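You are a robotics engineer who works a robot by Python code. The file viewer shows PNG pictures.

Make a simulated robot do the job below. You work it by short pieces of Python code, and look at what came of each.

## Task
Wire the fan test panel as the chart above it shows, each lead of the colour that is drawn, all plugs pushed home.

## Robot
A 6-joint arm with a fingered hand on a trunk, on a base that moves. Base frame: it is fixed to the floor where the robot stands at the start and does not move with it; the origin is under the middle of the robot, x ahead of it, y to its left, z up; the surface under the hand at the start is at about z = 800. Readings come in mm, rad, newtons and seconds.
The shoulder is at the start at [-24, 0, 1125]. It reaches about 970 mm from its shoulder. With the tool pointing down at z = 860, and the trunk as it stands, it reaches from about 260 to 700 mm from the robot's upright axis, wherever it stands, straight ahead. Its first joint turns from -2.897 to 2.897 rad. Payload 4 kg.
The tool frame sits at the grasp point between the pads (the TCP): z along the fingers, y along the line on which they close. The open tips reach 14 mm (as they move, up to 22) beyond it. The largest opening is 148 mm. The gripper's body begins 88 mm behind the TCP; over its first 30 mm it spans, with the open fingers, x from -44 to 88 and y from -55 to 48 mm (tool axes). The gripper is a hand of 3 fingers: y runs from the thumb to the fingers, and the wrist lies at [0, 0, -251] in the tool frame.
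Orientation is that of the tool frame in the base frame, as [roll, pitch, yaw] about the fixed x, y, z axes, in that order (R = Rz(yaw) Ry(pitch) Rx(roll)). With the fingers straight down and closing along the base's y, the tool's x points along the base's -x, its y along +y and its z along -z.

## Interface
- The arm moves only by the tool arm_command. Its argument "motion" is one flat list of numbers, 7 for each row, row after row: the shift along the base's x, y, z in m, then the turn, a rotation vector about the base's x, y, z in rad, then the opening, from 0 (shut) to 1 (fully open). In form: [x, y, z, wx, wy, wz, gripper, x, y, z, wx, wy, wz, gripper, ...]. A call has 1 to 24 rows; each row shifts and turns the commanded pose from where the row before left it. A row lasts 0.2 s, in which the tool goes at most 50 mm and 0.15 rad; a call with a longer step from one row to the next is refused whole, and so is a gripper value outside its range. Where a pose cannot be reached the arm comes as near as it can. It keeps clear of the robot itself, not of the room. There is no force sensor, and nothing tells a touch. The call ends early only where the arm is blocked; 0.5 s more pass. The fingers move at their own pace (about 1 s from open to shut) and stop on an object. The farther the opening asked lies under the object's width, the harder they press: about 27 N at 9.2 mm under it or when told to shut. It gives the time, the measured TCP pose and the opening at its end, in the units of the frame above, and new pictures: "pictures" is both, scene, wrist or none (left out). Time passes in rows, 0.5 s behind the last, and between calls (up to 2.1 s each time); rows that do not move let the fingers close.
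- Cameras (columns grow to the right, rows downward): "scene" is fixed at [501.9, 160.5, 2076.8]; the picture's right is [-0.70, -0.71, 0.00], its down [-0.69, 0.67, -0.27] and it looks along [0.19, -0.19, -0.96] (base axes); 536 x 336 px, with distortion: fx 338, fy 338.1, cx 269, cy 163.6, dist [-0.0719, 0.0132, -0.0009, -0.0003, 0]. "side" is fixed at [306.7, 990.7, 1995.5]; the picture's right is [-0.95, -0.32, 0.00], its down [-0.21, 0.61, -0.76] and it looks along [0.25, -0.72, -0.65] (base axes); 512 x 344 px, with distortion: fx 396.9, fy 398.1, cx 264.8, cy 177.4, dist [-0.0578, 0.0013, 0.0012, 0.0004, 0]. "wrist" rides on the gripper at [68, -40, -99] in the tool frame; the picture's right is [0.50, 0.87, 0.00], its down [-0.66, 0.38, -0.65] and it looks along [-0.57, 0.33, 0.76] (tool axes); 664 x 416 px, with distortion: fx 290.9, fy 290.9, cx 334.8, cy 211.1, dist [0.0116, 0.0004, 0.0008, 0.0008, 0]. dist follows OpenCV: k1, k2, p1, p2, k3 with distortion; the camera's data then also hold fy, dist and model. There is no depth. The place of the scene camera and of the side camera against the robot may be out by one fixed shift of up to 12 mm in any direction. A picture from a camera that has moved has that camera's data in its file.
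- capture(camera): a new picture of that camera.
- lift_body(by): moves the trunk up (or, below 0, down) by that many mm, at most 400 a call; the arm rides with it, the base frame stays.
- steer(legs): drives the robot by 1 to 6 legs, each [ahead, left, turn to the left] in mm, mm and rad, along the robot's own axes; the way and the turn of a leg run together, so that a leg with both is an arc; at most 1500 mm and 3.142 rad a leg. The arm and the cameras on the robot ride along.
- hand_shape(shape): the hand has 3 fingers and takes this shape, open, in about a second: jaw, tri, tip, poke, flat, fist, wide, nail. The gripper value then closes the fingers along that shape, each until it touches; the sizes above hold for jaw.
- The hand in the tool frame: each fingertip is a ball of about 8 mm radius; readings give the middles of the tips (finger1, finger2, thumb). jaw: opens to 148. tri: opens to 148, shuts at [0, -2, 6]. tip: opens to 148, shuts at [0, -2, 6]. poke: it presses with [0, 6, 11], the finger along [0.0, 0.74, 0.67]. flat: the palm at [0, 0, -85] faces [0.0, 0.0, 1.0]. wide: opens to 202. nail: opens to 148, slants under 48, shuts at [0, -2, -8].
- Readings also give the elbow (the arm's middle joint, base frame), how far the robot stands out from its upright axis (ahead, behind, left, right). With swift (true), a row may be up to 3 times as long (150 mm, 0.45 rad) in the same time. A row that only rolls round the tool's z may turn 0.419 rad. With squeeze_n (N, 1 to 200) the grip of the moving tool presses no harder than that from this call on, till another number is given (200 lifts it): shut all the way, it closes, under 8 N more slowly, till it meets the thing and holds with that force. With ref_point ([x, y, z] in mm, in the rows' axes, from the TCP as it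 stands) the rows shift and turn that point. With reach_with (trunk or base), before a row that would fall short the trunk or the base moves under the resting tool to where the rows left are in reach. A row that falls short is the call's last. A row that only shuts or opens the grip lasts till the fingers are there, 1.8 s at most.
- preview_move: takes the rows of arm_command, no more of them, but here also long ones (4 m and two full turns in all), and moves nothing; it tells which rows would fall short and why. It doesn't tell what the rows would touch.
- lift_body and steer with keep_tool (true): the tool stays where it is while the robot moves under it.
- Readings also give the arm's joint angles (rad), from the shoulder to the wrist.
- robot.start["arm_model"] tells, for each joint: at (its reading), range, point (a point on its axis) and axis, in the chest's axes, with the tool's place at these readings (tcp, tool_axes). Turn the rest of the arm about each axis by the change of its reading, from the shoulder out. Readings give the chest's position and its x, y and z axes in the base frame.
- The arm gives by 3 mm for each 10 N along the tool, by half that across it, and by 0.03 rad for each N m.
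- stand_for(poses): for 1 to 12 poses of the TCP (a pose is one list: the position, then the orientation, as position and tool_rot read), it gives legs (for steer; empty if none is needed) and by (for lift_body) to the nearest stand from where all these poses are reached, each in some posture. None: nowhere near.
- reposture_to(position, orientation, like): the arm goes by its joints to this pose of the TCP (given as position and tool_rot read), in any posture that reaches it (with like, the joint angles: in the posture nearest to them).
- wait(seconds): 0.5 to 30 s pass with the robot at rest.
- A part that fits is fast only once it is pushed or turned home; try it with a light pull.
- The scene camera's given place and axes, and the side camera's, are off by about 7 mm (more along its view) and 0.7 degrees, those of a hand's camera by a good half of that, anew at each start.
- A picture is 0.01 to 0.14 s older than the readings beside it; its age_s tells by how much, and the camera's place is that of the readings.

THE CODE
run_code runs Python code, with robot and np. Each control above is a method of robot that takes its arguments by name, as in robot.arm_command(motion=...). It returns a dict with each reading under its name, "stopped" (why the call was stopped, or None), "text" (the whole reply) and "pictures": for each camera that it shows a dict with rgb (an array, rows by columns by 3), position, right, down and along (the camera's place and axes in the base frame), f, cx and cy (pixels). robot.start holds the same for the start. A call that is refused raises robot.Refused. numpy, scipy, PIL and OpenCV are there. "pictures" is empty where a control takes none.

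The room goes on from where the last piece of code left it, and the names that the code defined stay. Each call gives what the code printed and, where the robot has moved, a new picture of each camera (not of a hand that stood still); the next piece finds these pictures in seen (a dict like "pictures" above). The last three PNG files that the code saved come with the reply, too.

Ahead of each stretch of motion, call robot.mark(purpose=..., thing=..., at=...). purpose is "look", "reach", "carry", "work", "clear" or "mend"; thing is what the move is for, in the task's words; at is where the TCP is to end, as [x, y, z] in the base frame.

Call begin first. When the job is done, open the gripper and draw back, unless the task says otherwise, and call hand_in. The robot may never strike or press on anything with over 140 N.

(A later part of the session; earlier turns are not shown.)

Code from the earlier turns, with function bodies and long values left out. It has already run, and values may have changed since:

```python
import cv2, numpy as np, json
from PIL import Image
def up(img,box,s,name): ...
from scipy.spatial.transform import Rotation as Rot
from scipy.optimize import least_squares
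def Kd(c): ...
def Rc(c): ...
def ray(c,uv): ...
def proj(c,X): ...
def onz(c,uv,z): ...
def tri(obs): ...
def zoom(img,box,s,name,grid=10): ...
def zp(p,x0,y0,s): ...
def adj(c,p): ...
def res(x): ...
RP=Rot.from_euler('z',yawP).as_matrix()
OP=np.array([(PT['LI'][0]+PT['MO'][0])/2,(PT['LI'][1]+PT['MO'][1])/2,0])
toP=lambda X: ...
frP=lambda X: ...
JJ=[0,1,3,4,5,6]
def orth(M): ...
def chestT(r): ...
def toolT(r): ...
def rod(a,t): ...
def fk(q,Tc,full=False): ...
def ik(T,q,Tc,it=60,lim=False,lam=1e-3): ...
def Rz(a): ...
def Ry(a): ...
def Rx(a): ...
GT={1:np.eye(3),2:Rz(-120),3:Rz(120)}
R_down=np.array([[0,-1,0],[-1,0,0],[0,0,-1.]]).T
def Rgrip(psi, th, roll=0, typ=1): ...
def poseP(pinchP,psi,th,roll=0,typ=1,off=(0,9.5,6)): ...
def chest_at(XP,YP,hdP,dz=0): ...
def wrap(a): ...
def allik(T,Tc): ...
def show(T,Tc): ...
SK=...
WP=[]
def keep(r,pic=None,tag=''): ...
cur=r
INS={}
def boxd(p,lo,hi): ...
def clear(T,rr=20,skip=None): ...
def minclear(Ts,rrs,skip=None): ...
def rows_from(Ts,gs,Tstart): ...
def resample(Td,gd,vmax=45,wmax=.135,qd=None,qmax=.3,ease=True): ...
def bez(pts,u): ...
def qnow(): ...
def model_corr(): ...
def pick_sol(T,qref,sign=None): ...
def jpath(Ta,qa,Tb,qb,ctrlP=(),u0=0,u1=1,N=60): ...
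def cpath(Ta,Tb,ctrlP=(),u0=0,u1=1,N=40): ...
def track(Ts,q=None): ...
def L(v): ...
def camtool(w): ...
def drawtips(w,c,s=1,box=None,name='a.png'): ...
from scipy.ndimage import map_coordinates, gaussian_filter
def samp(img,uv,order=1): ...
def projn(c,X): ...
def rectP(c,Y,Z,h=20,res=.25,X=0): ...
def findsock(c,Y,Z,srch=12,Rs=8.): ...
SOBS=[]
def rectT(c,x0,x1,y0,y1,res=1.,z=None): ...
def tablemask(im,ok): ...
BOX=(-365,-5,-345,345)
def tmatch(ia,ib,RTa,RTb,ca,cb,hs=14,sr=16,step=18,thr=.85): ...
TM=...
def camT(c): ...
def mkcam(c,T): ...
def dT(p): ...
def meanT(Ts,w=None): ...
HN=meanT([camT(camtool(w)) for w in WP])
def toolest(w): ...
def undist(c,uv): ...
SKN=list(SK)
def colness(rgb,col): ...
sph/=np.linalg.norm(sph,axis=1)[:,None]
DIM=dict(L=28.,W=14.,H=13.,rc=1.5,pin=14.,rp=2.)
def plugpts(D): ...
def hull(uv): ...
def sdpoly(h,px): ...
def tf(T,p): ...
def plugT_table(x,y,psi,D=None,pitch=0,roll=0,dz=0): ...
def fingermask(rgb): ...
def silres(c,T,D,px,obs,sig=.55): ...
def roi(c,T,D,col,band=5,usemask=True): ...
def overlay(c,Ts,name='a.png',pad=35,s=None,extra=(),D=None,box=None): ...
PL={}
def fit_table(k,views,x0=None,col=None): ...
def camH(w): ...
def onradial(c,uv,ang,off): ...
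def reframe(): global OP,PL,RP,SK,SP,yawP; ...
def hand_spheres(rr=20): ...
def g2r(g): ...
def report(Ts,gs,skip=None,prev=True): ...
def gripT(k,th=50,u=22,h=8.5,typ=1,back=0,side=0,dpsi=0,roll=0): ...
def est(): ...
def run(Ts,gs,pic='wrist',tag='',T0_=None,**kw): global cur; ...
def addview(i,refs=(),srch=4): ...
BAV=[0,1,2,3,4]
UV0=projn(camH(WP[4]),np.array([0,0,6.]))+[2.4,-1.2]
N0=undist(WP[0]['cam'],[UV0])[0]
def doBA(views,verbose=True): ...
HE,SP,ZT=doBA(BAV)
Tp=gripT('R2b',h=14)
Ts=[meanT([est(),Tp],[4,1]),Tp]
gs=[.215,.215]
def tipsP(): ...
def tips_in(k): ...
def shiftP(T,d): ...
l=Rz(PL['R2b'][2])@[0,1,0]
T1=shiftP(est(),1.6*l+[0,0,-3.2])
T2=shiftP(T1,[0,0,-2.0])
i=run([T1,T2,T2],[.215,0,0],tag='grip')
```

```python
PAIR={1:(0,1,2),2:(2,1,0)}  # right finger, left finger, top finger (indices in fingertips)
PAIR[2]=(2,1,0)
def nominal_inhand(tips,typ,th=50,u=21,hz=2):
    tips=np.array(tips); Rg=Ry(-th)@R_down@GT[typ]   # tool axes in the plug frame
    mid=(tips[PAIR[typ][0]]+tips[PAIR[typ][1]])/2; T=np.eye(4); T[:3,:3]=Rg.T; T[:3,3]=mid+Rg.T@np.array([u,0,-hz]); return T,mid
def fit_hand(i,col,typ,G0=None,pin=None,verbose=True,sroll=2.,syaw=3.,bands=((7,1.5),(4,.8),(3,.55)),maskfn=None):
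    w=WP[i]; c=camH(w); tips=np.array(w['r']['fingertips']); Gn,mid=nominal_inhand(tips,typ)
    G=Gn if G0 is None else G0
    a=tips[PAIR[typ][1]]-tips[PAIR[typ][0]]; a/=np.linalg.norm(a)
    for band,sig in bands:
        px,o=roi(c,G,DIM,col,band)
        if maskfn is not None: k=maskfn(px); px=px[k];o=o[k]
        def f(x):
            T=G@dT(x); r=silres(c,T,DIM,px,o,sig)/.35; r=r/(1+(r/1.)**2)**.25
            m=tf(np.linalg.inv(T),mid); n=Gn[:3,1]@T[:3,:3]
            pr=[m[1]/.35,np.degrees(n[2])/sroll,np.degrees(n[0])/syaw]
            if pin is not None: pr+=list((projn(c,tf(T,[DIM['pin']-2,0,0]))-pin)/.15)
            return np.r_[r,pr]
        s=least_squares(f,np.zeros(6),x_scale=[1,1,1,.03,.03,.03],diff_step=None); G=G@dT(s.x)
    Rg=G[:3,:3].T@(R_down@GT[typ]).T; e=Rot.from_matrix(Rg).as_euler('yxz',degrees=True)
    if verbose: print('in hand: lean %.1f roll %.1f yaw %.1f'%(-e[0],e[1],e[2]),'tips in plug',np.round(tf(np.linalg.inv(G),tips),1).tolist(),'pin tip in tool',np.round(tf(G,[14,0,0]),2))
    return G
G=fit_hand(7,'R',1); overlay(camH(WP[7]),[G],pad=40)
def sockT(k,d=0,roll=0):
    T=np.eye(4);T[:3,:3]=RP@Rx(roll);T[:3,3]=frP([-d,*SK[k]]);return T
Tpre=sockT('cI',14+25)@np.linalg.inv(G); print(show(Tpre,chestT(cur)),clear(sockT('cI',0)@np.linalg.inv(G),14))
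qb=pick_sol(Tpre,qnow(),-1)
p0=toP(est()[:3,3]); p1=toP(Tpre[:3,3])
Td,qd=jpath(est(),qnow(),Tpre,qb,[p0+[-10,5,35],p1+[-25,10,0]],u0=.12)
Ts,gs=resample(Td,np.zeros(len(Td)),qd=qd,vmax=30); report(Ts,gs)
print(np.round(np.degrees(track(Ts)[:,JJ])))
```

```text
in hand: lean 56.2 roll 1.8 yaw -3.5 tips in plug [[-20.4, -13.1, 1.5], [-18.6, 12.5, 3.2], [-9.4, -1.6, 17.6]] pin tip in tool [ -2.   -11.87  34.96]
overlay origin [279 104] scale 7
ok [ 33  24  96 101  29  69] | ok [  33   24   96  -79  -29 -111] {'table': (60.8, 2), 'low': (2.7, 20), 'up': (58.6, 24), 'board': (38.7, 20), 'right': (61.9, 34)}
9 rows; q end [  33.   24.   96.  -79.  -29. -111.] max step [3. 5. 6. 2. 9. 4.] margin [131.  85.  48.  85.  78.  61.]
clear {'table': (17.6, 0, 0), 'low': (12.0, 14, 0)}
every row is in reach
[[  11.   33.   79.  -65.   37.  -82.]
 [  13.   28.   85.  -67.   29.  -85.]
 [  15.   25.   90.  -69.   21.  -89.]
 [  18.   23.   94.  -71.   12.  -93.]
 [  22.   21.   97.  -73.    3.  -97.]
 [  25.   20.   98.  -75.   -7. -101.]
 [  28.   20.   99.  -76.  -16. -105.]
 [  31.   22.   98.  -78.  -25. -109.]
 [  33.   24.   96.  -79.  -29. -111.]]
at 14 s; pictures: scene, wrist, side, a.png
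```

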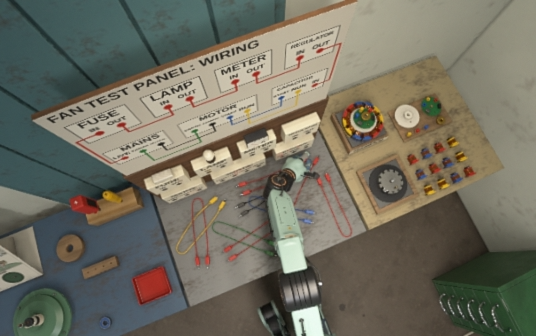

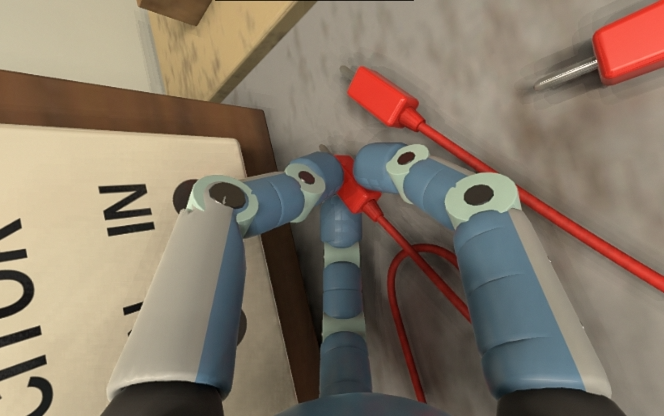

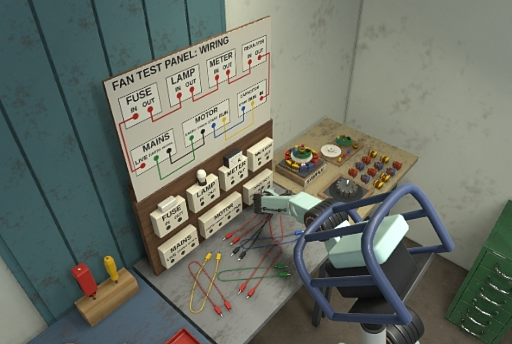

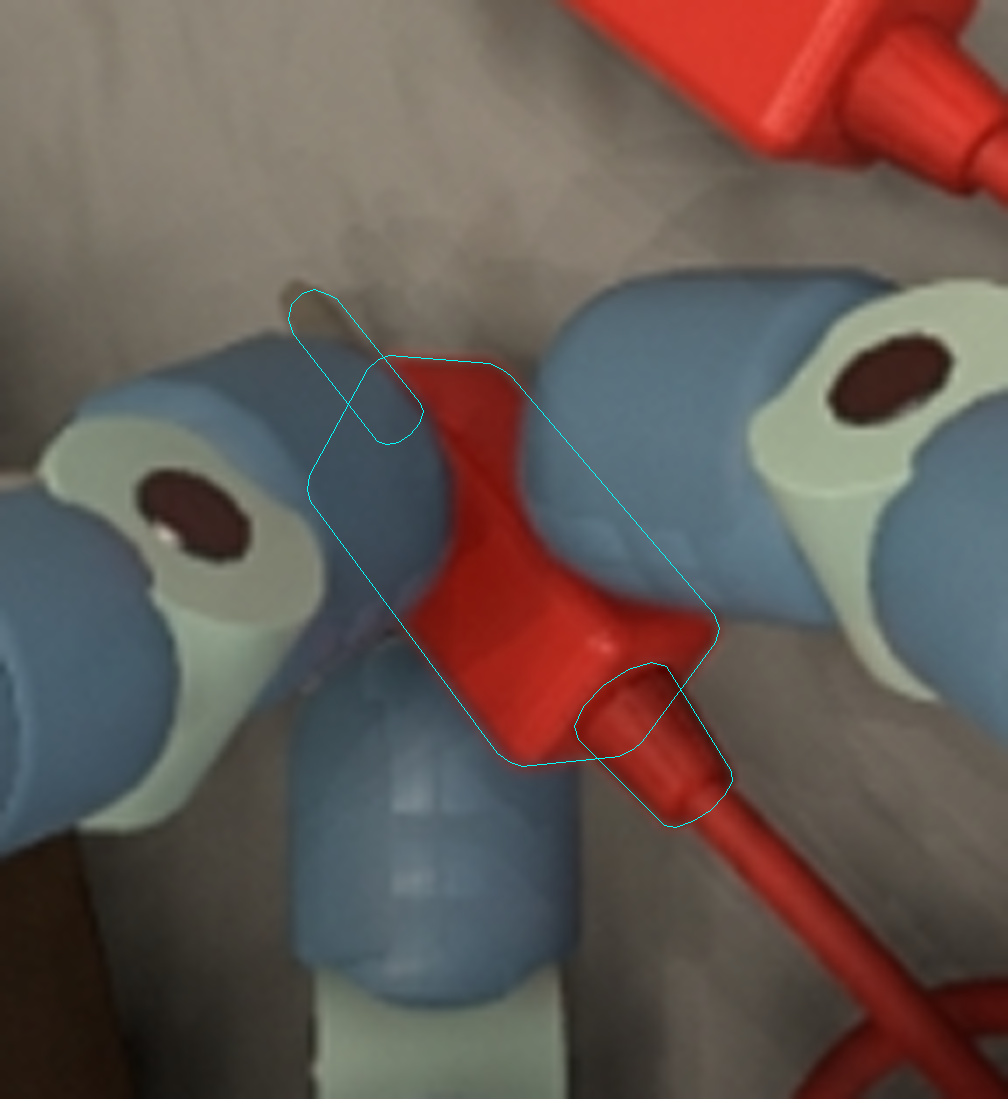

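```python
G=fit_hand(7,'R',1,pin=np.array([321.9,147.1]),sroll=1,syaw=.7)
Tpre=sockT('cI',14+18)@np.linalg.inv(G)
qb=pick_sol(Tpre,qnow(),-1)
p0=toP(est()[:3,3]); p1=toP(Tpre[:3,3])
Td,qd=jpath(est(),qnow(),Tpre,qb,[p0+[-14,5,35],p1+[-30,10,0]],u0=.12)
Ts,gs=resample(Td,np.zeros(len(Td)),qd=qd,vmax=30); report(Ts,gs)
robot.mark(purpose='carry',thing='red lead, plug to CAPACITOR IN',at=L((sockT('cI',0)@np.linalg.inv(G))[:3,3]))
i=run(Ts,gs,tag='pre cI')
addview(i)
overlay(camH(WP[i]),[G],pad=60);
```

```text
in hand: lean 52.3 roll -0.1 yaw -1.1 tips in plug [[-20.1, -13.8, 3.0], [-19.3, 11.9, 3.8], [-8.5, -1.3, 17.9]] pin tip in tool [ -1.34 -13.25  34.54]
10 rows; q end [ 32.  24.  91. -95. -28. -98.] max step [3. 4. 6. 4. 8. 3.] margin [132.  85.  50.  69.  77.  74.]
clear {'table': (16.5, 0, 0), 'low': (12.1, 14, 0)}
every row is in reach
view 8 t 16.2 TCP_P [ -52.9 -264.   875.3] err [ 0.5 -0.3 -1.9] [ 0.2   0.28 -0.12] q [ 32.  25.  91. -96. -28. -98.] w 7.3 [[10.8, 2.6, 5.4], [-12.0, 3.3, 5.8], [0.2, -3.0, 2.1]]
view 8 [('cI', np.float64(0.6), np.float64(-0.2), 48)]
overlay origin [258  83] scale 5
at 16 s; pictures: scene, wrist, side, a.png
```

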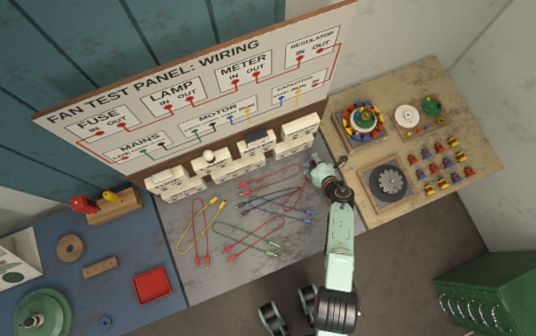

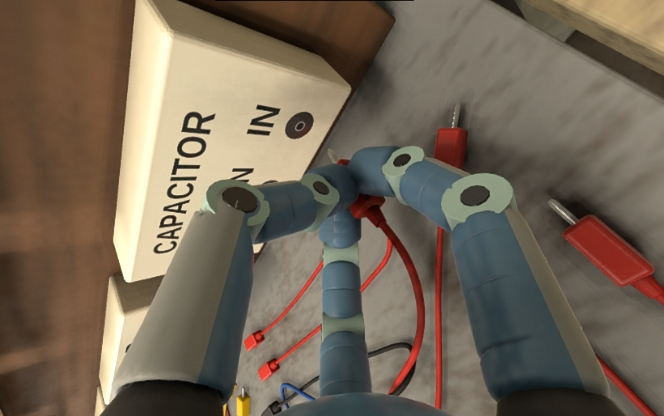

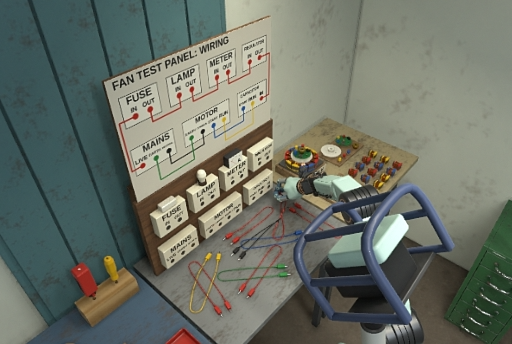

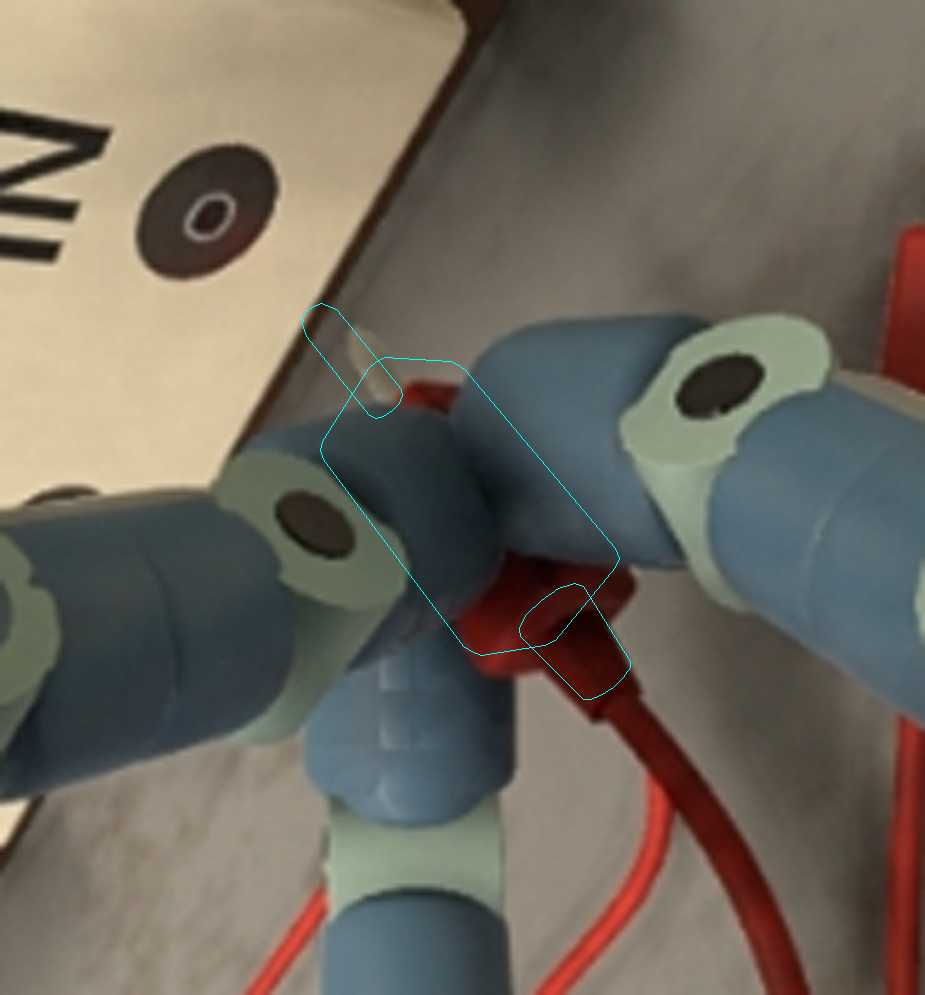

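```python
def enh(img,g=.6): return (255*(img/255.)**g).astype(np.uint8)
zoom(enh(WP[8]['cam']['rgb']),(300,130,410,250),10,'b.png')
```

```text
at 16 s; pictures: b.png
```

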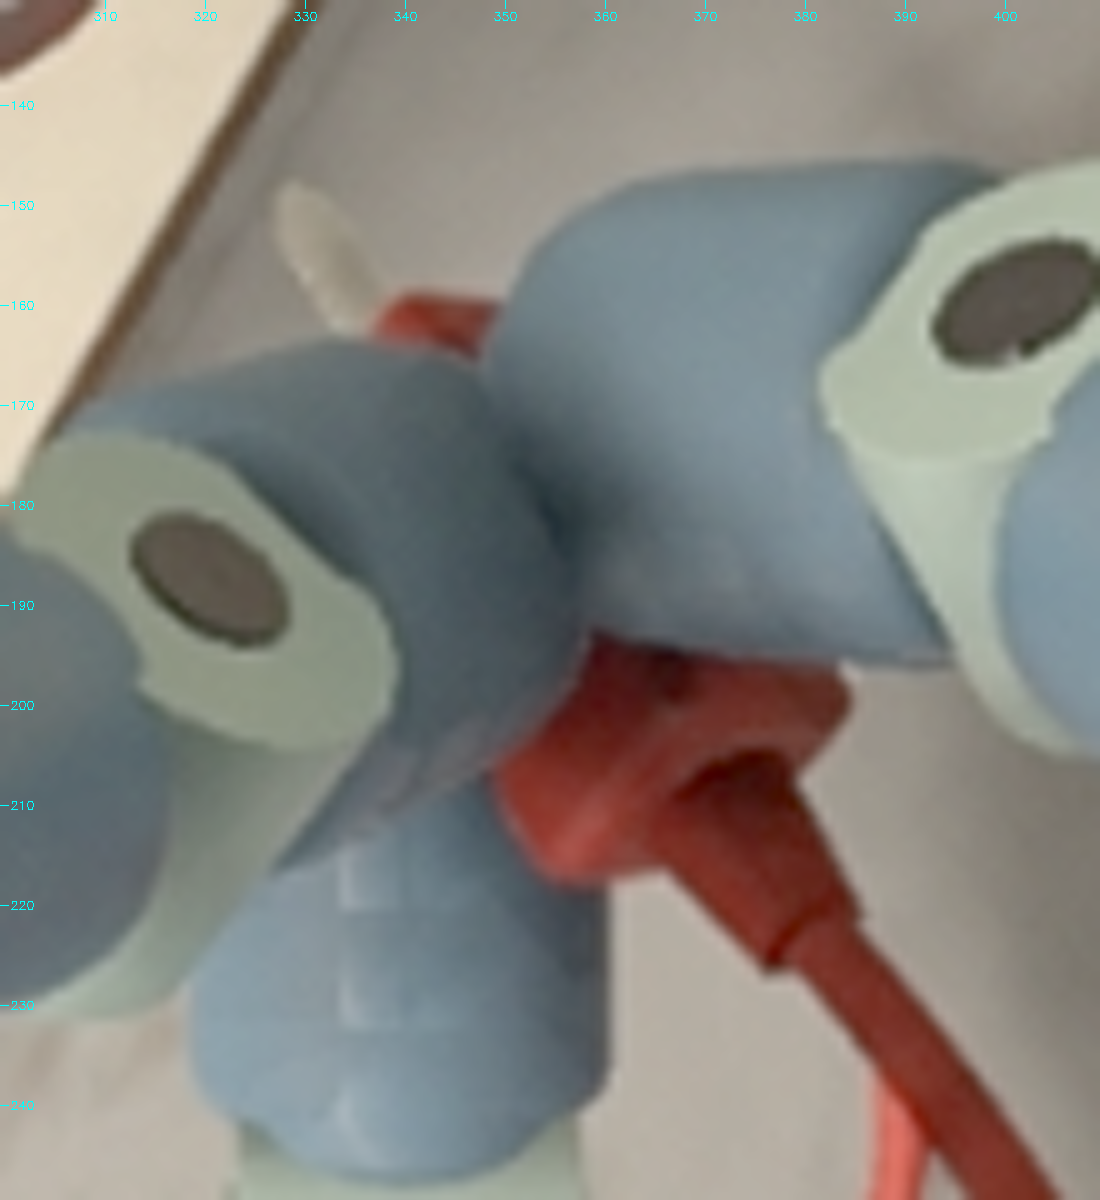

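```python
def occl(c,tips,px,which=(0,2),rad=10.8):
    m=np.zeros(len(px),bool)
    for j in which:
        p=np.array(tips[j]); a=np.radians((30,150,270)[j]); d=np.array([np.cos(a),np.sin(a),0])
        pts=np.vstack([p+d*1.2+[0,0,-.8]+sph*(rad-.8),p+d*15+[0,0,-15]+sph*(rad+1.5),p+d*5+[0,0,-4]+sph*rad])
        m|=sdpoly(hull(projn(c,pts)),px)<.5
    return m
def roi2(c,T,col,band):
    b,p,rl=plugpts(DIM); hb=hull(projn(c,tf(T,b))); hr=hull(projn(c,tf(T,rl))); H,W=c['rgb'].shape[:2]
    lo=np.maximum(np.minimum(hb.min(0),hr.min(0))-band-1,0).astype(int);hi=np.minimum(np.maximum(hb.max(0),hr.max(0))+band+2,[W,H]).astype(int)
    xx,yy=np.meshgrid(np.arange(lo[0],hi[0]),np.arange(lo[1],hi[1])); px=np.c_[xx.ravel(),yy.ravel()]
    d=np.minimum(sdpoly(hb,px),sdpoly(hr,px)); k=np.abs(d)<band
    cab=np.vstack([sph*3+[-DIM['L']-DIM['Lr']-1.5,0,0],sph*6+[-DIM['L']-DIM['Lr']-14,0,-2]]); k&=sdpoly(hull(projn(c,tf(T,cab))),px)>0
    px=px[k]; return px.astype(float),colness(c['rgb'],col)[px[:,1],px[:,0]]
def fit_hand(i,col,typ,G0=None,pin=None,verbose=True,sroll=2.,syaw=2.,smid=.5,bands=((7,1.5),(4,.8),(3,.55)),maskfn=None,feats=()):
    w=WP[i]; c=camH(w); tips=np.array(w['r']['fingertips']); Gn,mid=nominal_inhand(tips,typ)
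    G=Gn if G0 is None else G0
    for band,sig in bands:
        px,o=roi2(c,G,col,band)
        if maskfn is not None: k=maskfn(px); px=px[k];o=o[k]
        oc=occl(c,tips,px)
        def f(x):
            T=G@dT(x); r=silres(c,T,DIM,px,o,sig); r=np.where(oc,np.minimum(r,0),r)/.5; r=r/(1+r**2)**.25
            m=tf(np.linalg.inv(T),mid); n=Gn[:3,1]@T[:3,:3]
            pr=[m[1]/smid,np.degrees(n[2])/sroll,np.degrees(n[0])/syaw]
            if pin is not None: pr+=list((projn(c,tf(T,[DIM['pin']-2,0,0]))-pin)/.15)
            for p,uv in feats: pr+=list((projn(c,tf(T,p))-uv)/.3)
            return np.r_[r,pr]
        s=least_squares(f,np.zeros(6),x_scale=[1,1,1,.03,.03,.03]); G=G@dT(s.x)
    Rg=G[:3,:3].T@(R_down@GT[typ]).T; e=Rot.from_matrix(Rg).as_euler('yxz',degrees=True)
    if verbose: print('in hand: lean %.1f roll %.1f yaw %.1f'%(-e[0],e[1],e[2]),'tips in plug',np.round(tf(np.linalg.inv(G),tips),1).tolist(),'pin tip in tool',np.round(tf(G,[14,0,0]),2),'cost %.1f'%s.cost)
    return G
G7=fit_hand(7,'R',1,pin=np.array([321.9,147.1]))
G0=G7@dT([0,0,-4,0,.15,0])
G=fit_hand(8,'R',1,G0=G0,pin=np.array([330.2,152.]),sroll=10,syaw=10,smid=2)
c=camH(WP[8]); c['rgb']=enh(c['rgb']); overlay(c,[G],pad=20,s=10,name='a.png')
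G2=fit_hand(8,'R',1,G0=G0,pin=np.array([330.2,152.]))
overlay(c,[G2],pad=20,s=10,name='b.png');
```

```text
in hand: lean 51.5 roll -1.5 yaw -0.7 tips in plug [[-20.2, -14.1, 4.1], [-19.6, 11.6, 4.3], [-8.5, -1.1, 18.5]] pin tip in tool [ -1.49 -13.16  34.94] cost 35.6
in hand: lean 55.7 roll 0.9 yaw 0.4 tips in plug [[-18.5, -14.5, 10.1], [-18.7, 8.3, 9.6], [-18.1, -4.0, 16.7]] pin tip in tool [-3.36 -7.26 38.14] cost 15.5
overlay origin [306 128] scale 10
in hand: lean 56.9 roll -1.6 yaw -0.4 tips in plug [[-17.8, -12.9, 8.8], [-17.7, 9.8, 7.4], [-17.4, -2.2, 15.0]] pin tip in tool [-2.6  -7.61 36.57] cost 23.2
overlay origin [306 128] scale 10
at 16 s; pictures: a.png, b.png
```

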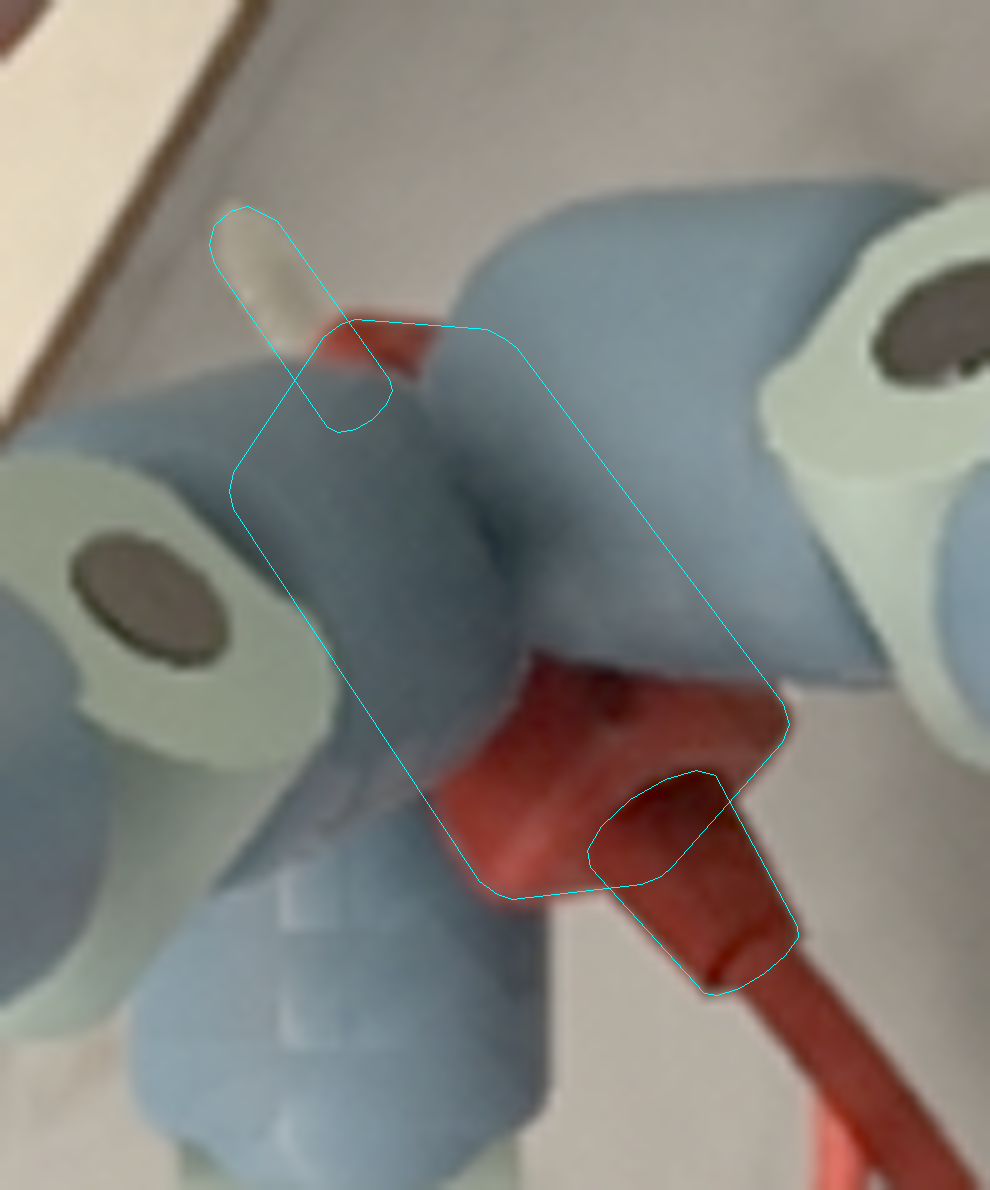

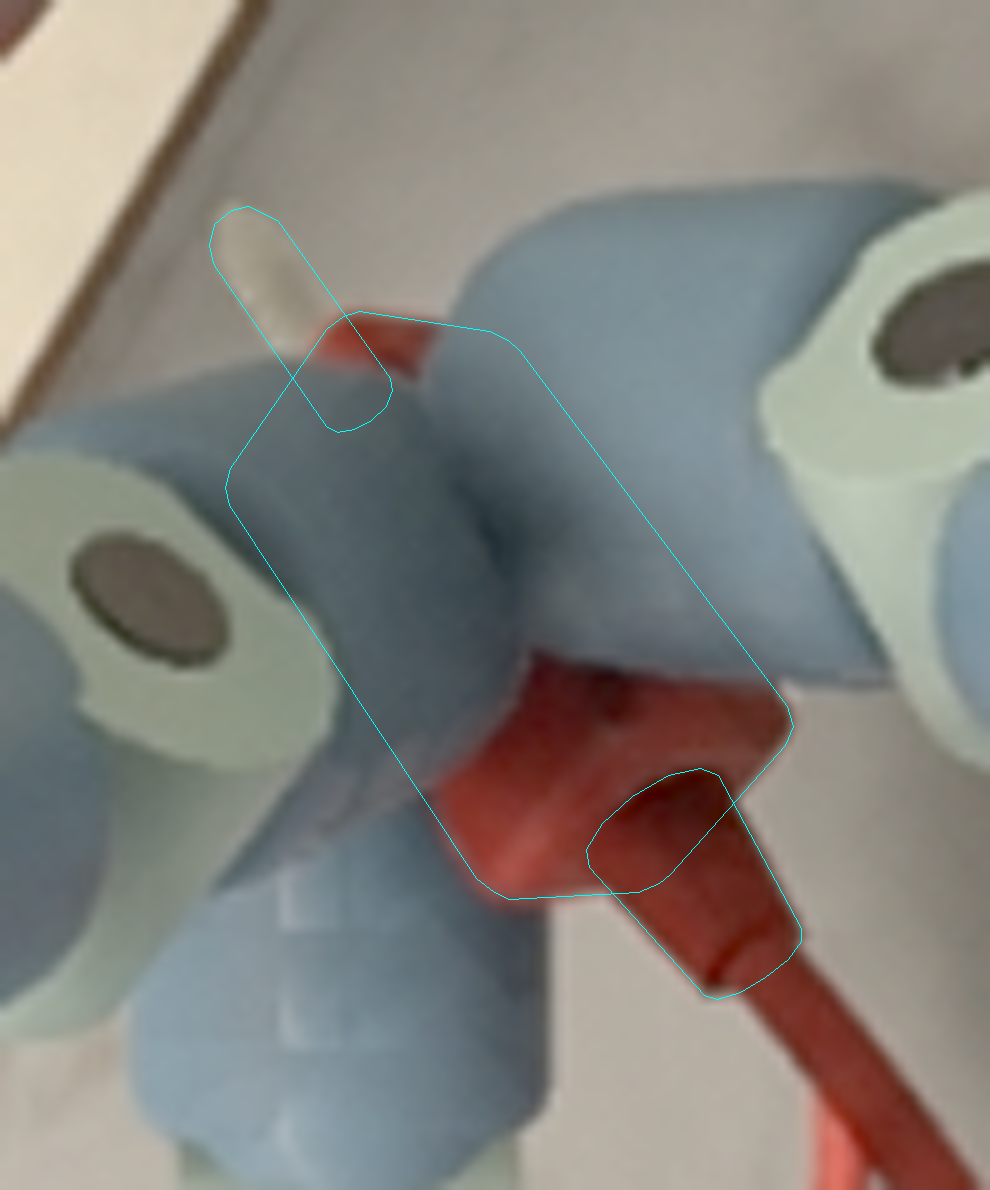

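```python
FB=(-310,310,830,1110)
def rectF(c,res=.5,box=FB):
    ys=np.arange(box[1],box[0],-res); zs=np.arange(box[3],box[2],-res); yy,zz=np.meshgrid(ys,zs)
    pts=frP(np.stack([0*yy,yy,zz],-1)); uv=projn(c,pts); H,W=c['rgb'].shape[:2]
    ok=(uv[...,0]>1)&(uv[...,0]<W-2)&(uv[...,1]>2)&(uv[...,1]<H-2)&((pts-c['position'])@np.array(c['along'])>10)
    im=samp(c['rgb'],uv,3); im[~ok]=0; return np.clip(im,0,255),ok
Image.fromarray(np.vstack([rectF(WP[j]['fit'])[0] for j in (1,2)]).astype(np.uint8)).save('a.png')
Image.fromarray(np.hstack([rectF(WP[j]['fit'],.25,(-310,-130,830,940))[0] for j in (3,8)]).astype(np.uint8)).save('b.png')
```

```text
at 16 s; pictures: a.png, b.png
```

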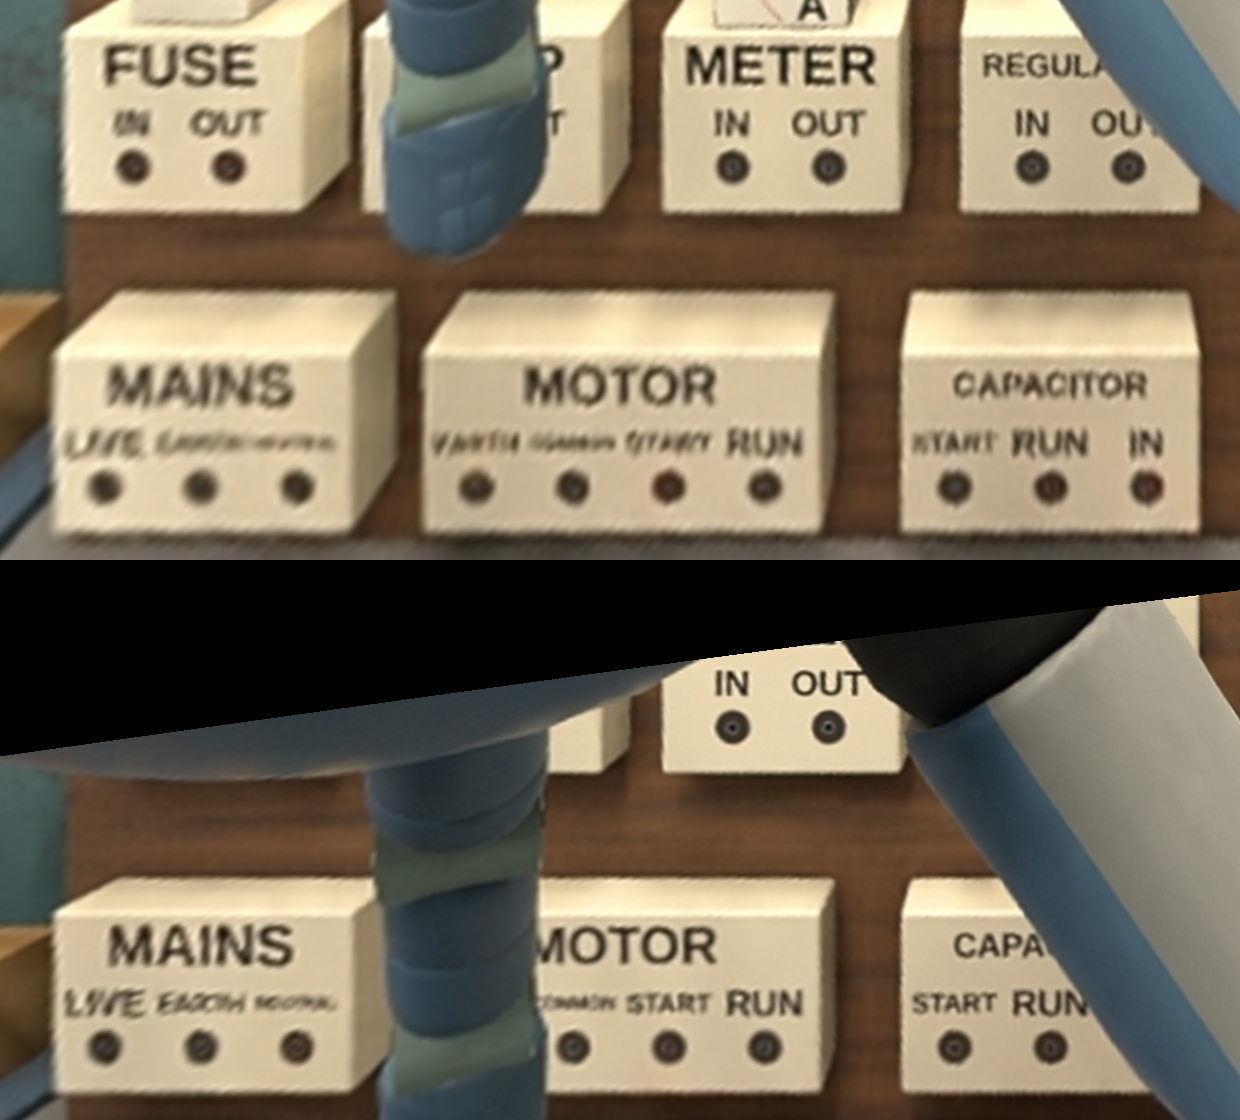

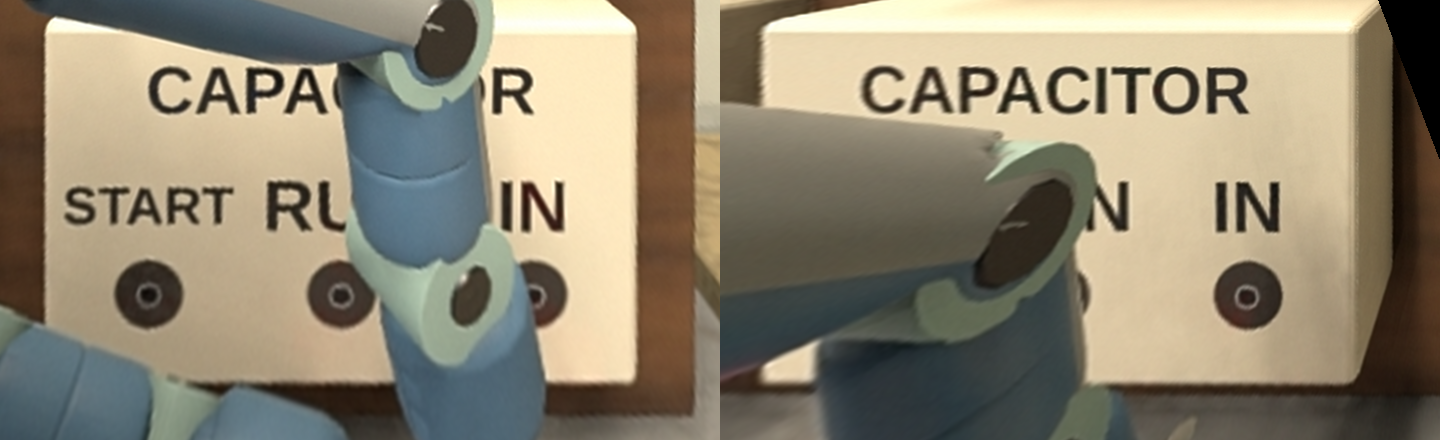

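```python
MODS=[(135,283,844,932),(-101,98,844,932),(-289,-141,844,932),(160,278,1004,1092),(10,128,1004,1092),(-140,-21,1004,1092),(-289,-171,1004,1092)]
_fm={}
def facedata(i,res=.5):
    c=WP[i]['fit']; im,ok=rectF(c,res); ys=np.arange(FB[1],FB[0],-res); zs=np.arange(FB[3],FB[2],-res); yy,zz=np.meshgrid(ys,zs)
    m=np.zeros_like(ok)
    for a,b,z0,z1 in MODS: m|=(yy>a+2.5)&(yy<b-2.5)&(zz>z0+2.5)&(zz<z1-2.5)
    R,Gn,B=im[...,0],im[...,1],im[...,2]
    bad=(B-R>6)|(Gn-R>3)|((R-Gn)>.25*R+12)|((R-B)>.5*R+10)
    # hand silhouette
    pts=frP(np.stack([0*yy,yy,zz],-1)); uv=projn(c,pts); hm=handmask(i); u=np.clip(uv,0,[663,415]).astype(int); bad|=hm[u[...,1],u[...,0]]
    return im.mean(-1),m&ok&~bad
def handmask(i):
    w=WP[i]; c=camH(w); hm=np.zeros((416,664),np.uint8)
    for j,p in enumerate(w['r']['fingertips']):
        p=np.array(p); a=np.radians((30,150,270)[j]); d=np.array([np.cos(a),np.sin(a),0]); u=np.clip((p@d-16)/66,-.2,1)
        J=[(p,11.5),(d*(31+46*u)+[0,0,-12-4*u],14),(d*(49+16*u)+[0,0,-40-8*u],16),(d*39+[0,0,-80],16)]
        for (p0,r0),(p1,r1) in zip(J[:-1],J[1:]):
            cv2.fillConvexPoly(hm,np.clip(hull(projn(c,np.vstack([p0+sph*r0,p1+sph*r1]))),-3000,3000).astype(np.int32),1)
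    hm[385:,240:460]=1
    return hm>0
def fmatch(ia,ib,hs=12,sr=8,step=14,thr=.9,res=.5):
    A,ma=facedata(ia);B,mb=facedata(ib); ga=gaussian_filter(A,1.8).astype(np.float32);gb=gaussian_filter(B,1.8).astype(np.float32); out=[]
    ea=cv2.erode(ma.astype(np.uint8),np.ones((2*hs+5,)*2,np.uint8))>0; eb=cv2.erode(mb.astype(np.uint8),np.ones((2*hs+5,)*2,np.uint8))>0
    for y in range(hs+sr,ga.shape[0]-hs-sr,step):
        for x in range(hs+sr,ga.shape[1]-hs-sr,step):
            if not(ea[y,x] and eb[y,x]):continue
            t=ga[y-hs:y+hs+1,x-hs:x+hs+1]
            if t.std()<22:continue
            m=cv2.matchTemplate(gb[y-hs-sr:y+hs+sr+1,x-hs-sr:x+hs+sr+1],t,cv2.TM_CCOEFF_NORMED); iy,ix=np.unravel_index(m.argmax(),m.shape)
            if m.max()<thr or not(0<iy<2*sr and 0<ix<2*sr):continue
            Hh=np.array([[m[iy,ix+1]-2*m[iy,ix]+m[iy,ix-1],(m[iy+1,ix+1]+m[iy-1,ix-1]-m[iy+1,ix-1]-m[iy-1,ix+1])/4],[0,m[iy+1,ix]-2*m[iy,ix]+m[iy-1,ix]]]);Hh[1,0]=Hh[0,1]
            if np.linalg.eigvalsh(Hh).max()>-.012:continue
            d=-np.linalg.solve(Hh,[(m[iy,ix+1]-m[iy,ix-1])/2,(m[iy+1,ix]-m[iy-1,ix])/2])
            pa=frP([0,FB[1]-x*res,FB[3]-y*res]);pb=frP([0,FB[1]-(x+ix-sr+d[0])*res,FB[3]-(y+iy-sr+d[1])*res])
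            out.append((ia,projn(WP[ia]['fit'],pa),ib,projn(WP[ib]['fit'],pb)))
    return out
FM=[]
def addview(i,refs=(),frefs=(),srch=4,maxn=40):
    w=WP[i]; w['fit']=mkcam(w['cam'],toolest(w)@HE); c=w['fit']; n=[]
    SOBS[:]=[o for o in SOBS if o[0]!=i]; TM[:]=[m for m in TM if m[0]!=i]; FM[:]=[m for m in FM if m[0]!=i]
    for k,(Y,Z) in SK.items():
        if k in INS: continue
        o=findsock(c,Y,Z,srch,8.3)
        if o and o['score']>.7 and o['rms']<.25 and abs(o['R']-8.4)<.35 and o['n']>=28: SOBS.append((i,k,o['uv'])); n.append((k,float(round(o['Y']-Y,1)),float(round(o['Z']-Z,1)),o['n']))
    thin=lambda m:[m[j] for j in np.unique(np.linspace(0,len(m)-1,min(maxn,len(m))).astype(int))] if m else m
    if refs: a=rectT(dict(c,rgb=c['rgb']*(~handmask(i))[...,None]),*BOX)
    for j in refs:
        m=thin(tmatch(i,j,a,rectT(dict(WP[j]['fit'],rgb=WP[j]['fit']['rgb']*(~handmask(j))[...,None]),*BOX),c,WP[j]['fit'],hs=9,sr=5,step=7,thr=.9)); TM.extend(m); n.append(('t',j,len(m)))
    for j in frefs:
        m=thin(fmatch(i,j)); FM.extend(m); n.append(('f',j,len(m)))
    print('view',i,n)
def doBA(views,verbose=True,sp=.6,sr=.0015):
    nv=len(views); vi={v:i for i,v in enumerate(views)}; TE=[toolest(WP[v]) for v in views]
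    so=[o for o in SOBS if o[0] in vi]; tm=[m+(0,) for m in TM if m[0] in vi and m[2] in vi]+[m+(1,) for m in FM if m[0] in vi and m[2] in vi]
    sI=np.array([vi[o[0]] for o in so]); sK=np.array([SKN.index(o[1]) for o in so]); sN=undist(WP[0]['cam'],[o[2] for o in so])
    tA=np.array([vi[m[0]] for m in tm]);tB=np.array([vi[m[2]] for m in tm]); nA=undist(WP[0]['cam'],[m[1] for m in tm]); nB=undist(WP[0]['cam'],[m[3] for m in tm]); isF=np.array([m[4] for m in tm])>0
    Y0=np.array([SK[k][0] for k in SKN],float); up_=np.array([SK[k][1]>900 for k in SKN]); li=SKN.index('LI'); lo=SKN.index('LO')
    def unpack(x):
        H=HN@dT(x[:6]); S=np.c_[np.zeros(18),Y0+x[11:29],np.where(up_,1027+x[9],867+x[8])]; S[:,0]=x[6]-x[7]*S[:,1]
        D=np.tile(np.eye(4),(nv,1,1)); pv=x[29:].reshape(-1,6); D[:,:3,:3]=Rot.from_rotvec(pv[:,3:]).as_matrix(); D[:,:3,3]=pv[:,:3]
        return H,S,799.5+x[10],np.array(TE)@D@H
    def f(x):
        H,S,zt,Cs=unpack(x); Sw=frP(S)
        Xc=np.einsum('nij,ni->nj',Cs[sI,:3,:3],Sw[sK]-Cs[sI,:3,3]); r1=(Xc[:,:2]/Xc[:,2:]-sN[:,:2])*291/.15
        nf=RP@np.array([1,x[7],0]); nn=np.where(isF[:,None],nf,[0,0,1.]); dd=np.where(isF,x[6]+nf@OP,zt)
        d=np.einsum('nij,nj->ni',Cs[tA,:3,:3],nA); o=Cs[tA,:3,3]; X=o+d*((dd-(o*nn).sum(1))/(d*nn).sum(1))[:,None]
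        Xc=np.einsum('nij,ni->nj',Cs[tB,:3,:3],X-Cs[tB,:3,3]); r2=(Xc[:,:2]/Xc[:,2:]-nB[:,:2])*291/.35
        r2=r2/np.sqrt(np.sqrt(1+(r2**2).sum(1,keepdims=True)))
        pv=x[29:].reshape(-1,6); p=(np.array([0,0,6.])-H[:3,3])@H[:3,:3]
        return np.r_[r1.ravel(),r2.ravel(),x[:3]/3,x[3:6]/.005,x[11:29]/10,(pv[:,:3]/sp).ravel(),(pv[:,3:]/sr).ravel(),(p[:2]/p[2]-N0[:2])*291/np.array([.6,1.2]),(S[li,1]-S[lo,1]-48)/.3]
    s=least_squares(f,np.zeros(29+6*nv),x_scale=np.r_[[1]*3,[.003]*3,1,.003,[1]*21,([1]*3+[.003]*3)*nv]); H,S,zt,Cs=unpack(s.x)
    sg=np.sqrt(np.diag(np.linalg.inv(s.jac.T@s.jac)))
    if verbose:
        print('H pos',np.round(H[:3,3],2),'+-',np.round(sg[:3],2),'rot',np.round(np.degrees(s.x[3:6]),2))
        print('panel X',round(s.x[6],2),'yaw',round(np.degrees(s.x[7]),3),'z',np.round([867+s.x[8],1027+s.x[9],zt],2),np.round(sg[[6,8,9,10]],2))
        print({k:float(round(S[i,1],1)) for i,k in enumerate(SKN)})
        print('rms sock px',np.sqrt(np.mean(s.fun[:2*len(so)]**2))*.15,'match',np.sqrt(np.mean(s.fun[2*len(so):2*len(so)+2*len(tm)]**2))*.35); print(np.round(s.x[29:].reshape(-1,6)*[1,1,1,57,57,57],2)[-9:])
    for v,C in zip(views,Cs): WP[v]['fit']=mkcam(WP[v]['cam'],C)
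    return H,{k:S[i] for i,k in enumerate(SKN)},zt
FM+=fmatch(3,1)[::2]+fmatch(3,2)[::2]
addview(4,[3,2],[3]); addview(5,[3,4],[3,4]); addview(6,[3,4],[3,4]); addview(7,[3,4],[3,4]); addview(8,[3,2,1],[3,4,1])
BAV=list(range(9)); HE,SP,ZT=doBA(BAV); reframe()
```

```text
view 4 [('cR', 0.2, -0.0, 48), ('t', 3, 12), ('t', 2, 0), ('f', 3, 1)]
view 5 [('cR', 0.0, -0.0, 48), ('t', 3, 16), ('t', 4, 19), ('f', 3, 0), ('f', 4, 0)]
view 6 [('t', 3, 10), ('t', 4, 14), ('f', 3, 0), ('f', 4, 0)]
view 7 [('t', 3, 6), ('t', 4, 9), ('f', 3, 0), ('f', 4, 0)]
view 8 [('cI', 0.6, -0.2, 48), ('t', 3, 1), ('t', 2, 3), ('t', 1, 3), ('f', 3, 0), ('f', 4, 0), ('f', 1, 4)]
H pos [  65.4   -41.54 -100.2 ] +- [0.33 0.41 0.91] rot [-0.1  -0.44 -0.15]
panel X -0.61 yaw 0.035 z [ 867.41 1027.48  799.7 ] [0.84 0.8  0.77 0.81]
{'live': 257.8, 'earth': 209.7, 'neut': 161.7, 'mE': 71.9, 'mC': 23.6, 'mS': -24.3, 'mR': -72.2, 'cS': -167.0, 'cR': -215.2, 'cI': -263.1, 'FI': 243.7, 'FO': 195.8, 'LI': 94.0, 'LO': 46.0, 'MI': -56.2, 'MO': -104.3, 'RI': -206.1, 'RO': -254.0}
rms sock px 0.04083445375240032 match 0.20618599759898
[[-0.22  0.2  -0.06 -0.04 -0.02  0.01]
 [-0.01 -0.04  0.02  0.04 -0.01 -0.02]
 [-0.01 -0.1  -0.31  0.08  0.02 -0.03]
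 [-0.4  -0.09 -0.08  0.03 -0.03  0.05]
 [-0.01 -0.35 -0.   -0.01  0.09  0.08]
 [ 0.33 -0.34 -0.28 -0.06 -0.    0.01]
 [ 0.49  0.87  0.2  -0.03 -0.06 -0.06]
 [ 0.14  0.2   0.27 -0.   -0.02 -0.01]
 [-0.06 -0.2   0.36  0.01  0.   -0.02]]
at 16 s; pictures: none, as the robot has not moved
```

```python
ks=['R1b','R2a','R2b']
for k in ks: fit_table(k,[3,4] if k!='R1b' else [3])
for rep in range(2):
    dat=[]
    for j,k in enumerate(ks):
        for v in ((3,8) if k=='R1b' else (3,4,6)):
            c=WP[v]['fit']; px,o=roi2(c,plugT_table(*PL[k]),'R',3.5); oc=handmask(v)[px[:,1].astype(int),px[:,0].astype(int)]; dat.append((j,c,px[~oc],o[~oc]))
    def f(x):
        D=dict(DIM,L=x[0],W=x[1],H=x[2],rc=x[3],r1=x[5],r2=x[6],Lr=x[7]); return np.concatenate([silres(c,plugT_table(*x[8+3*j:11+3*j],D=D,dz=x[4]),D,px,o) for j,c,px,o in dat])
    s=least_squares(f,np.r_[DIM['L'],DIM['W'],DIM['H'],DIM['rc'],0,DIM['r1'],DIM['r2'],DIM['Lr'],np.concatenate([PL[k] for k in ks])],loss='soft_l1',f_scale=.3); print(np.round(s.x,2))
    DIM.update(L=s.x[0],W=s.x[1],H=s.x[2],rc=s.x[3],r1=s.x[5],r2=s.x[6],Lr=s.x[7])
    for j,k in enumerate(ks):PL[k]=s.x[8+3*j:11+3*j]
print(tf(np.linalg.inv(plugT_table(*PL['R2b'])),tf(camT(WP[6]['fit'])@np.linalg.inv(HE),WP[6]['r']['fingertips'])).round(1))
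print(tf(np.linalg.inv(plugT_table(*PL['R2b'])),tf(camT(WP[7]['fit'])@np.linalg.inv(HE),WP[7]['r']['fingertips'])).round(1))
G7=fit_hand(7,'R',1,pin=np.array([321.9,147.1]),smid=5)
print('plug in view 7 vs table pose',np.round(np.linalg.inv(plugT_table(*PL['R2b']))@camT(WP[7]['fit'])@np.linalg.inv(HE)@G7,2))
for sm in (5,.5,.1): G=fit_hand(8,'R',1,G0=G0,pin=np.array([330.2,152.]),sroll=5,syaw=5,smid=sm)
```

```text
[  28.01   12.54   13.1     1.52   -2.24    4.12    2.74    8.33 -113.29
 -268.76   -1.37  -41.46 -300.97  -53.4   -18.96 -272.31  -61.03]
[  28.01   12.54   13.09    1.51   -2.3     4.13    2.63    9.03 -113.27
 -268.78   -1.35  -41.44 -300.99  -53.42  -18.93 -272.32  -61.09]
[[-22.6 -22.    2.8]
 [-22.8  17.9   2.7]
 [  0.4  -1.6  30. ]]
[[-19.1 -12.6   2.9]
 [-19.1  13.1   3.8]
 [ -7.4   0.2  17.4]]
in hand: lean 48.9 roll 0.5 yaw 1.0 tips in plug [[-21.0, -16.0, 6.7], [-21.1, 9.7, 7.7], [-9.1, -3.2, 21.0]] pin tip in tool [ -2.27 -12.93  37.06] cost 33.5
plug in view 7 vs table pose [[ 1.    0.01 -0.02  2.16]
 [-0.01  1.    0.01  3.23]
 [ 0.02 -0.01  1.   -3.43]
 [ 0.    0.    0.    1.  ]]
in hand: lean 54.3 roll 1.8 yaw 1.4 tips in plug [[-19.0, -15.8, 11.6], [-19.6, 7.0, 11.5], [-18.7, -5.4, 18.4]] pin tip in tool [-3.8  -7.06 39.56] cost 21.1
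in hand: lean 55.9 roll -5.0 yaw 0.3 tips in plug [[-18.3, -13.0, 10.8], [-18.5, 9.7, 8.1], [-17.9, -1.8, 16.4]] pin tip in tool [-2.89 -7.51 37.62] cost 32.8
in hand: lean 57.2 roll -9.0 yaw -0.5 tips in plug [[-17.6, -11.3, 9.8], [-17.4, 11.1, 5.4], [-17.2, 0.2, 14.5]] pin tip in tool [-2.16 -7.86 36.13] cost 39.6
at 16 s; pictures: none, as the robot has not moved
```

```python
DIM.update(L=28.,W=12.8,H=12.8,rc=1.5,r1=3.9,r2=2.6,Lr=8.8)
def silres(c,T,D,px,obs,sig=.55,dil=0.):
    b,p,rl=plugpts(D); d=np.minimum(sdpoly(hull(projn(c,tf(T,b))),px),sdpoly(hull(projn(c,tf(T,rl))),px))-dil
    return 1/(1+np.exp(np.clip(d/sig,-30,30)))-obs
def fit_hand(i,col,typ,G0=None,pin=None,verbose=True,sroll=2.,syaw=2.,smid=.15,bands=((7,1.5),(4,.8),(3,.55)),maskfn=None,feats=(),mid0=0.):
    w=WP[i]; c=camH(w); tips=np.array(w['r']['fingertips']); Gn,mid=nominal_inhand(tips,typ)
    G=Gn if G0 is None else G0
    for band,sig in bands:
        px,o=roi2(c,G,col,band)
        if maskfn is not None: k=maskfn(px); px=px[k];o=o[k]
        oc=occl(c,tips,px)
        def f(x):
            T=G@dT(x[:6]); r=silres(c,T,DIM,px,o,sig,x[6]); r=np.where(oc,np.minimum(r,0),r)/.5; r=r/(1+r**2)**.25
            m=tf(np.linalg.inv(T),mid); n=Gn[:3,1]@T[:3,:3]
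            pr=[(m[1]-mid0)/smid,np.degrees(n[2])/sroll,np.degrees(n[0])/syaw,x[6]/.4,x[7]/.4]
            if pin is not None: pr+=list((projn(c,tf(T,[DIM['pin']-2+x[7],0,0]))-pin)/.15)
            for p,uv in feats: pr+=list((projn(c,tf(T,p))-uv)/.3)
            return np.r_[r,pr]
        s=least_squares(f,np.zeros(8),x_scale=[1,1,1,.03,.03,.03,.3,.3]); G=G@dT(s.x[:6])
    Rg=G[:3,:3].T@(R_down@GT[typ]).T; e=Rot.from_matrix(Rg).as_euler('yxz',degrees=True)
    if verbose: print('in hand: lean %.1f roll %.1f yaw %.1f'%(-e[0],e[1],e[2]),'tips in plug',np.round(tf(np.linalg.inv(G),tips),1).tolist(),'pin tip in tool',np.round(tf(G,[14,0,0]),2),'dil %.2f dpin %.2f cost %.1f'%(s.x[6],s.x[7],s.cost))
    return G
G7=fit_hand(7,'R',1,pin=np.array([321.9,147.1]))
for sm in (5,.5,.15): G=fit_hand(8,'R',1,G0=G0,pin=np.array([330.2,152.]),sroll=3,syaw=3,smid=sm)
c=camH(WP[8]); c['rgb']=enh(c['rgb']); overlay(c,[G],pad=20,s=10,name='a.png')
# on-table check of the same fit for views 4 and 6: depth by size against depth by the table plane
for v in (3,4,6):
  for k in ('R2a','R2b'):
    c=WP[v]['fit']; T=plugT_table(*PL[k],dz=-2); px,o=roi2(c,T,'R',4); oc=handmask(v)[px[:,1].astype(int),px[:,0].astype(int)]; px=px[~oc];o=o[~oc]
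    s=least_squares(lambda x:silres(c,plugT_table(*x[:3],dz=x[3]),DIM,px,o,.55,x[4]),[*PL[k],-2,0],loss='soft_l1',f_scale=.3); print(v,k,np.round(s.x,2),len(px))
```

```text
in hand: lean 52.8 roll -0.5 yaw -1.5 tips in plug [[-19.5, -12.9, 2.1], [-18.6, 12.8, 2.7], [-8.0, -0.4, 17.0]] pin tip in tool [ -0.73 -13.33  33.64] dil -0.55 dpin 0.33 cost 29.5
in hand: lean 55.7 roll 0.9 yaw 0.4 tips in plug [[-18.1, -14.0, 9.5], [-18.4, 8.8, 9.1], [-17.8, -3.5, 16.2]] pin tip in tool [-2.85 -7.5  37.53] dil -0.33 dpin 0.07 cost 14.2
in hand: lean 57.8 roll 0.2 yaw -1.0 tips in plug [[-16.8, -11.9, 6.7], [-16.5, 10.9, 5.9], [-16.4, -1.3, 13.2]] pin tip in tool [-1.59 -8.05 34.87] dil -0.76 dpin 0.18 cost 13.9
in hand: lean 58.2 roll 0.1 yaw -1.3 tips in plug [[-16.5, -11.5, 6.1], [-16.0, 11.3, 5.3], [-16.1, -0.9, 12.6]] pin tip in tool [-1.31 -8.17 34.28] dil -0.86 dpin 0.21 cost 14.4
overlay origin [306 128] scale 10
3 R2a [-4.1850e+01 -3.0089e+02 -5.4100e+01 -1.8600e+00 -2.0000e-01] 942
3 R2b [ -10.67 -275.78  -60.67  -13.74    0.47] 615
4 R2a [ -42.31 -300.52  -53.8    -0.91   -0.31] 1387
4 R2b [ -17.53 -272.63  -60.97   -3.95    0.37] 1192
6 R2a [ -42.55 -299.92  -52.68    0.49   -0.47] 1558
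6 R2b [-1.8320e+01 -2.7244e+02 -6.0950e+01 -3.1400e+00  1.1000e-01] 1165
at 16 s; pictures: a.png
```

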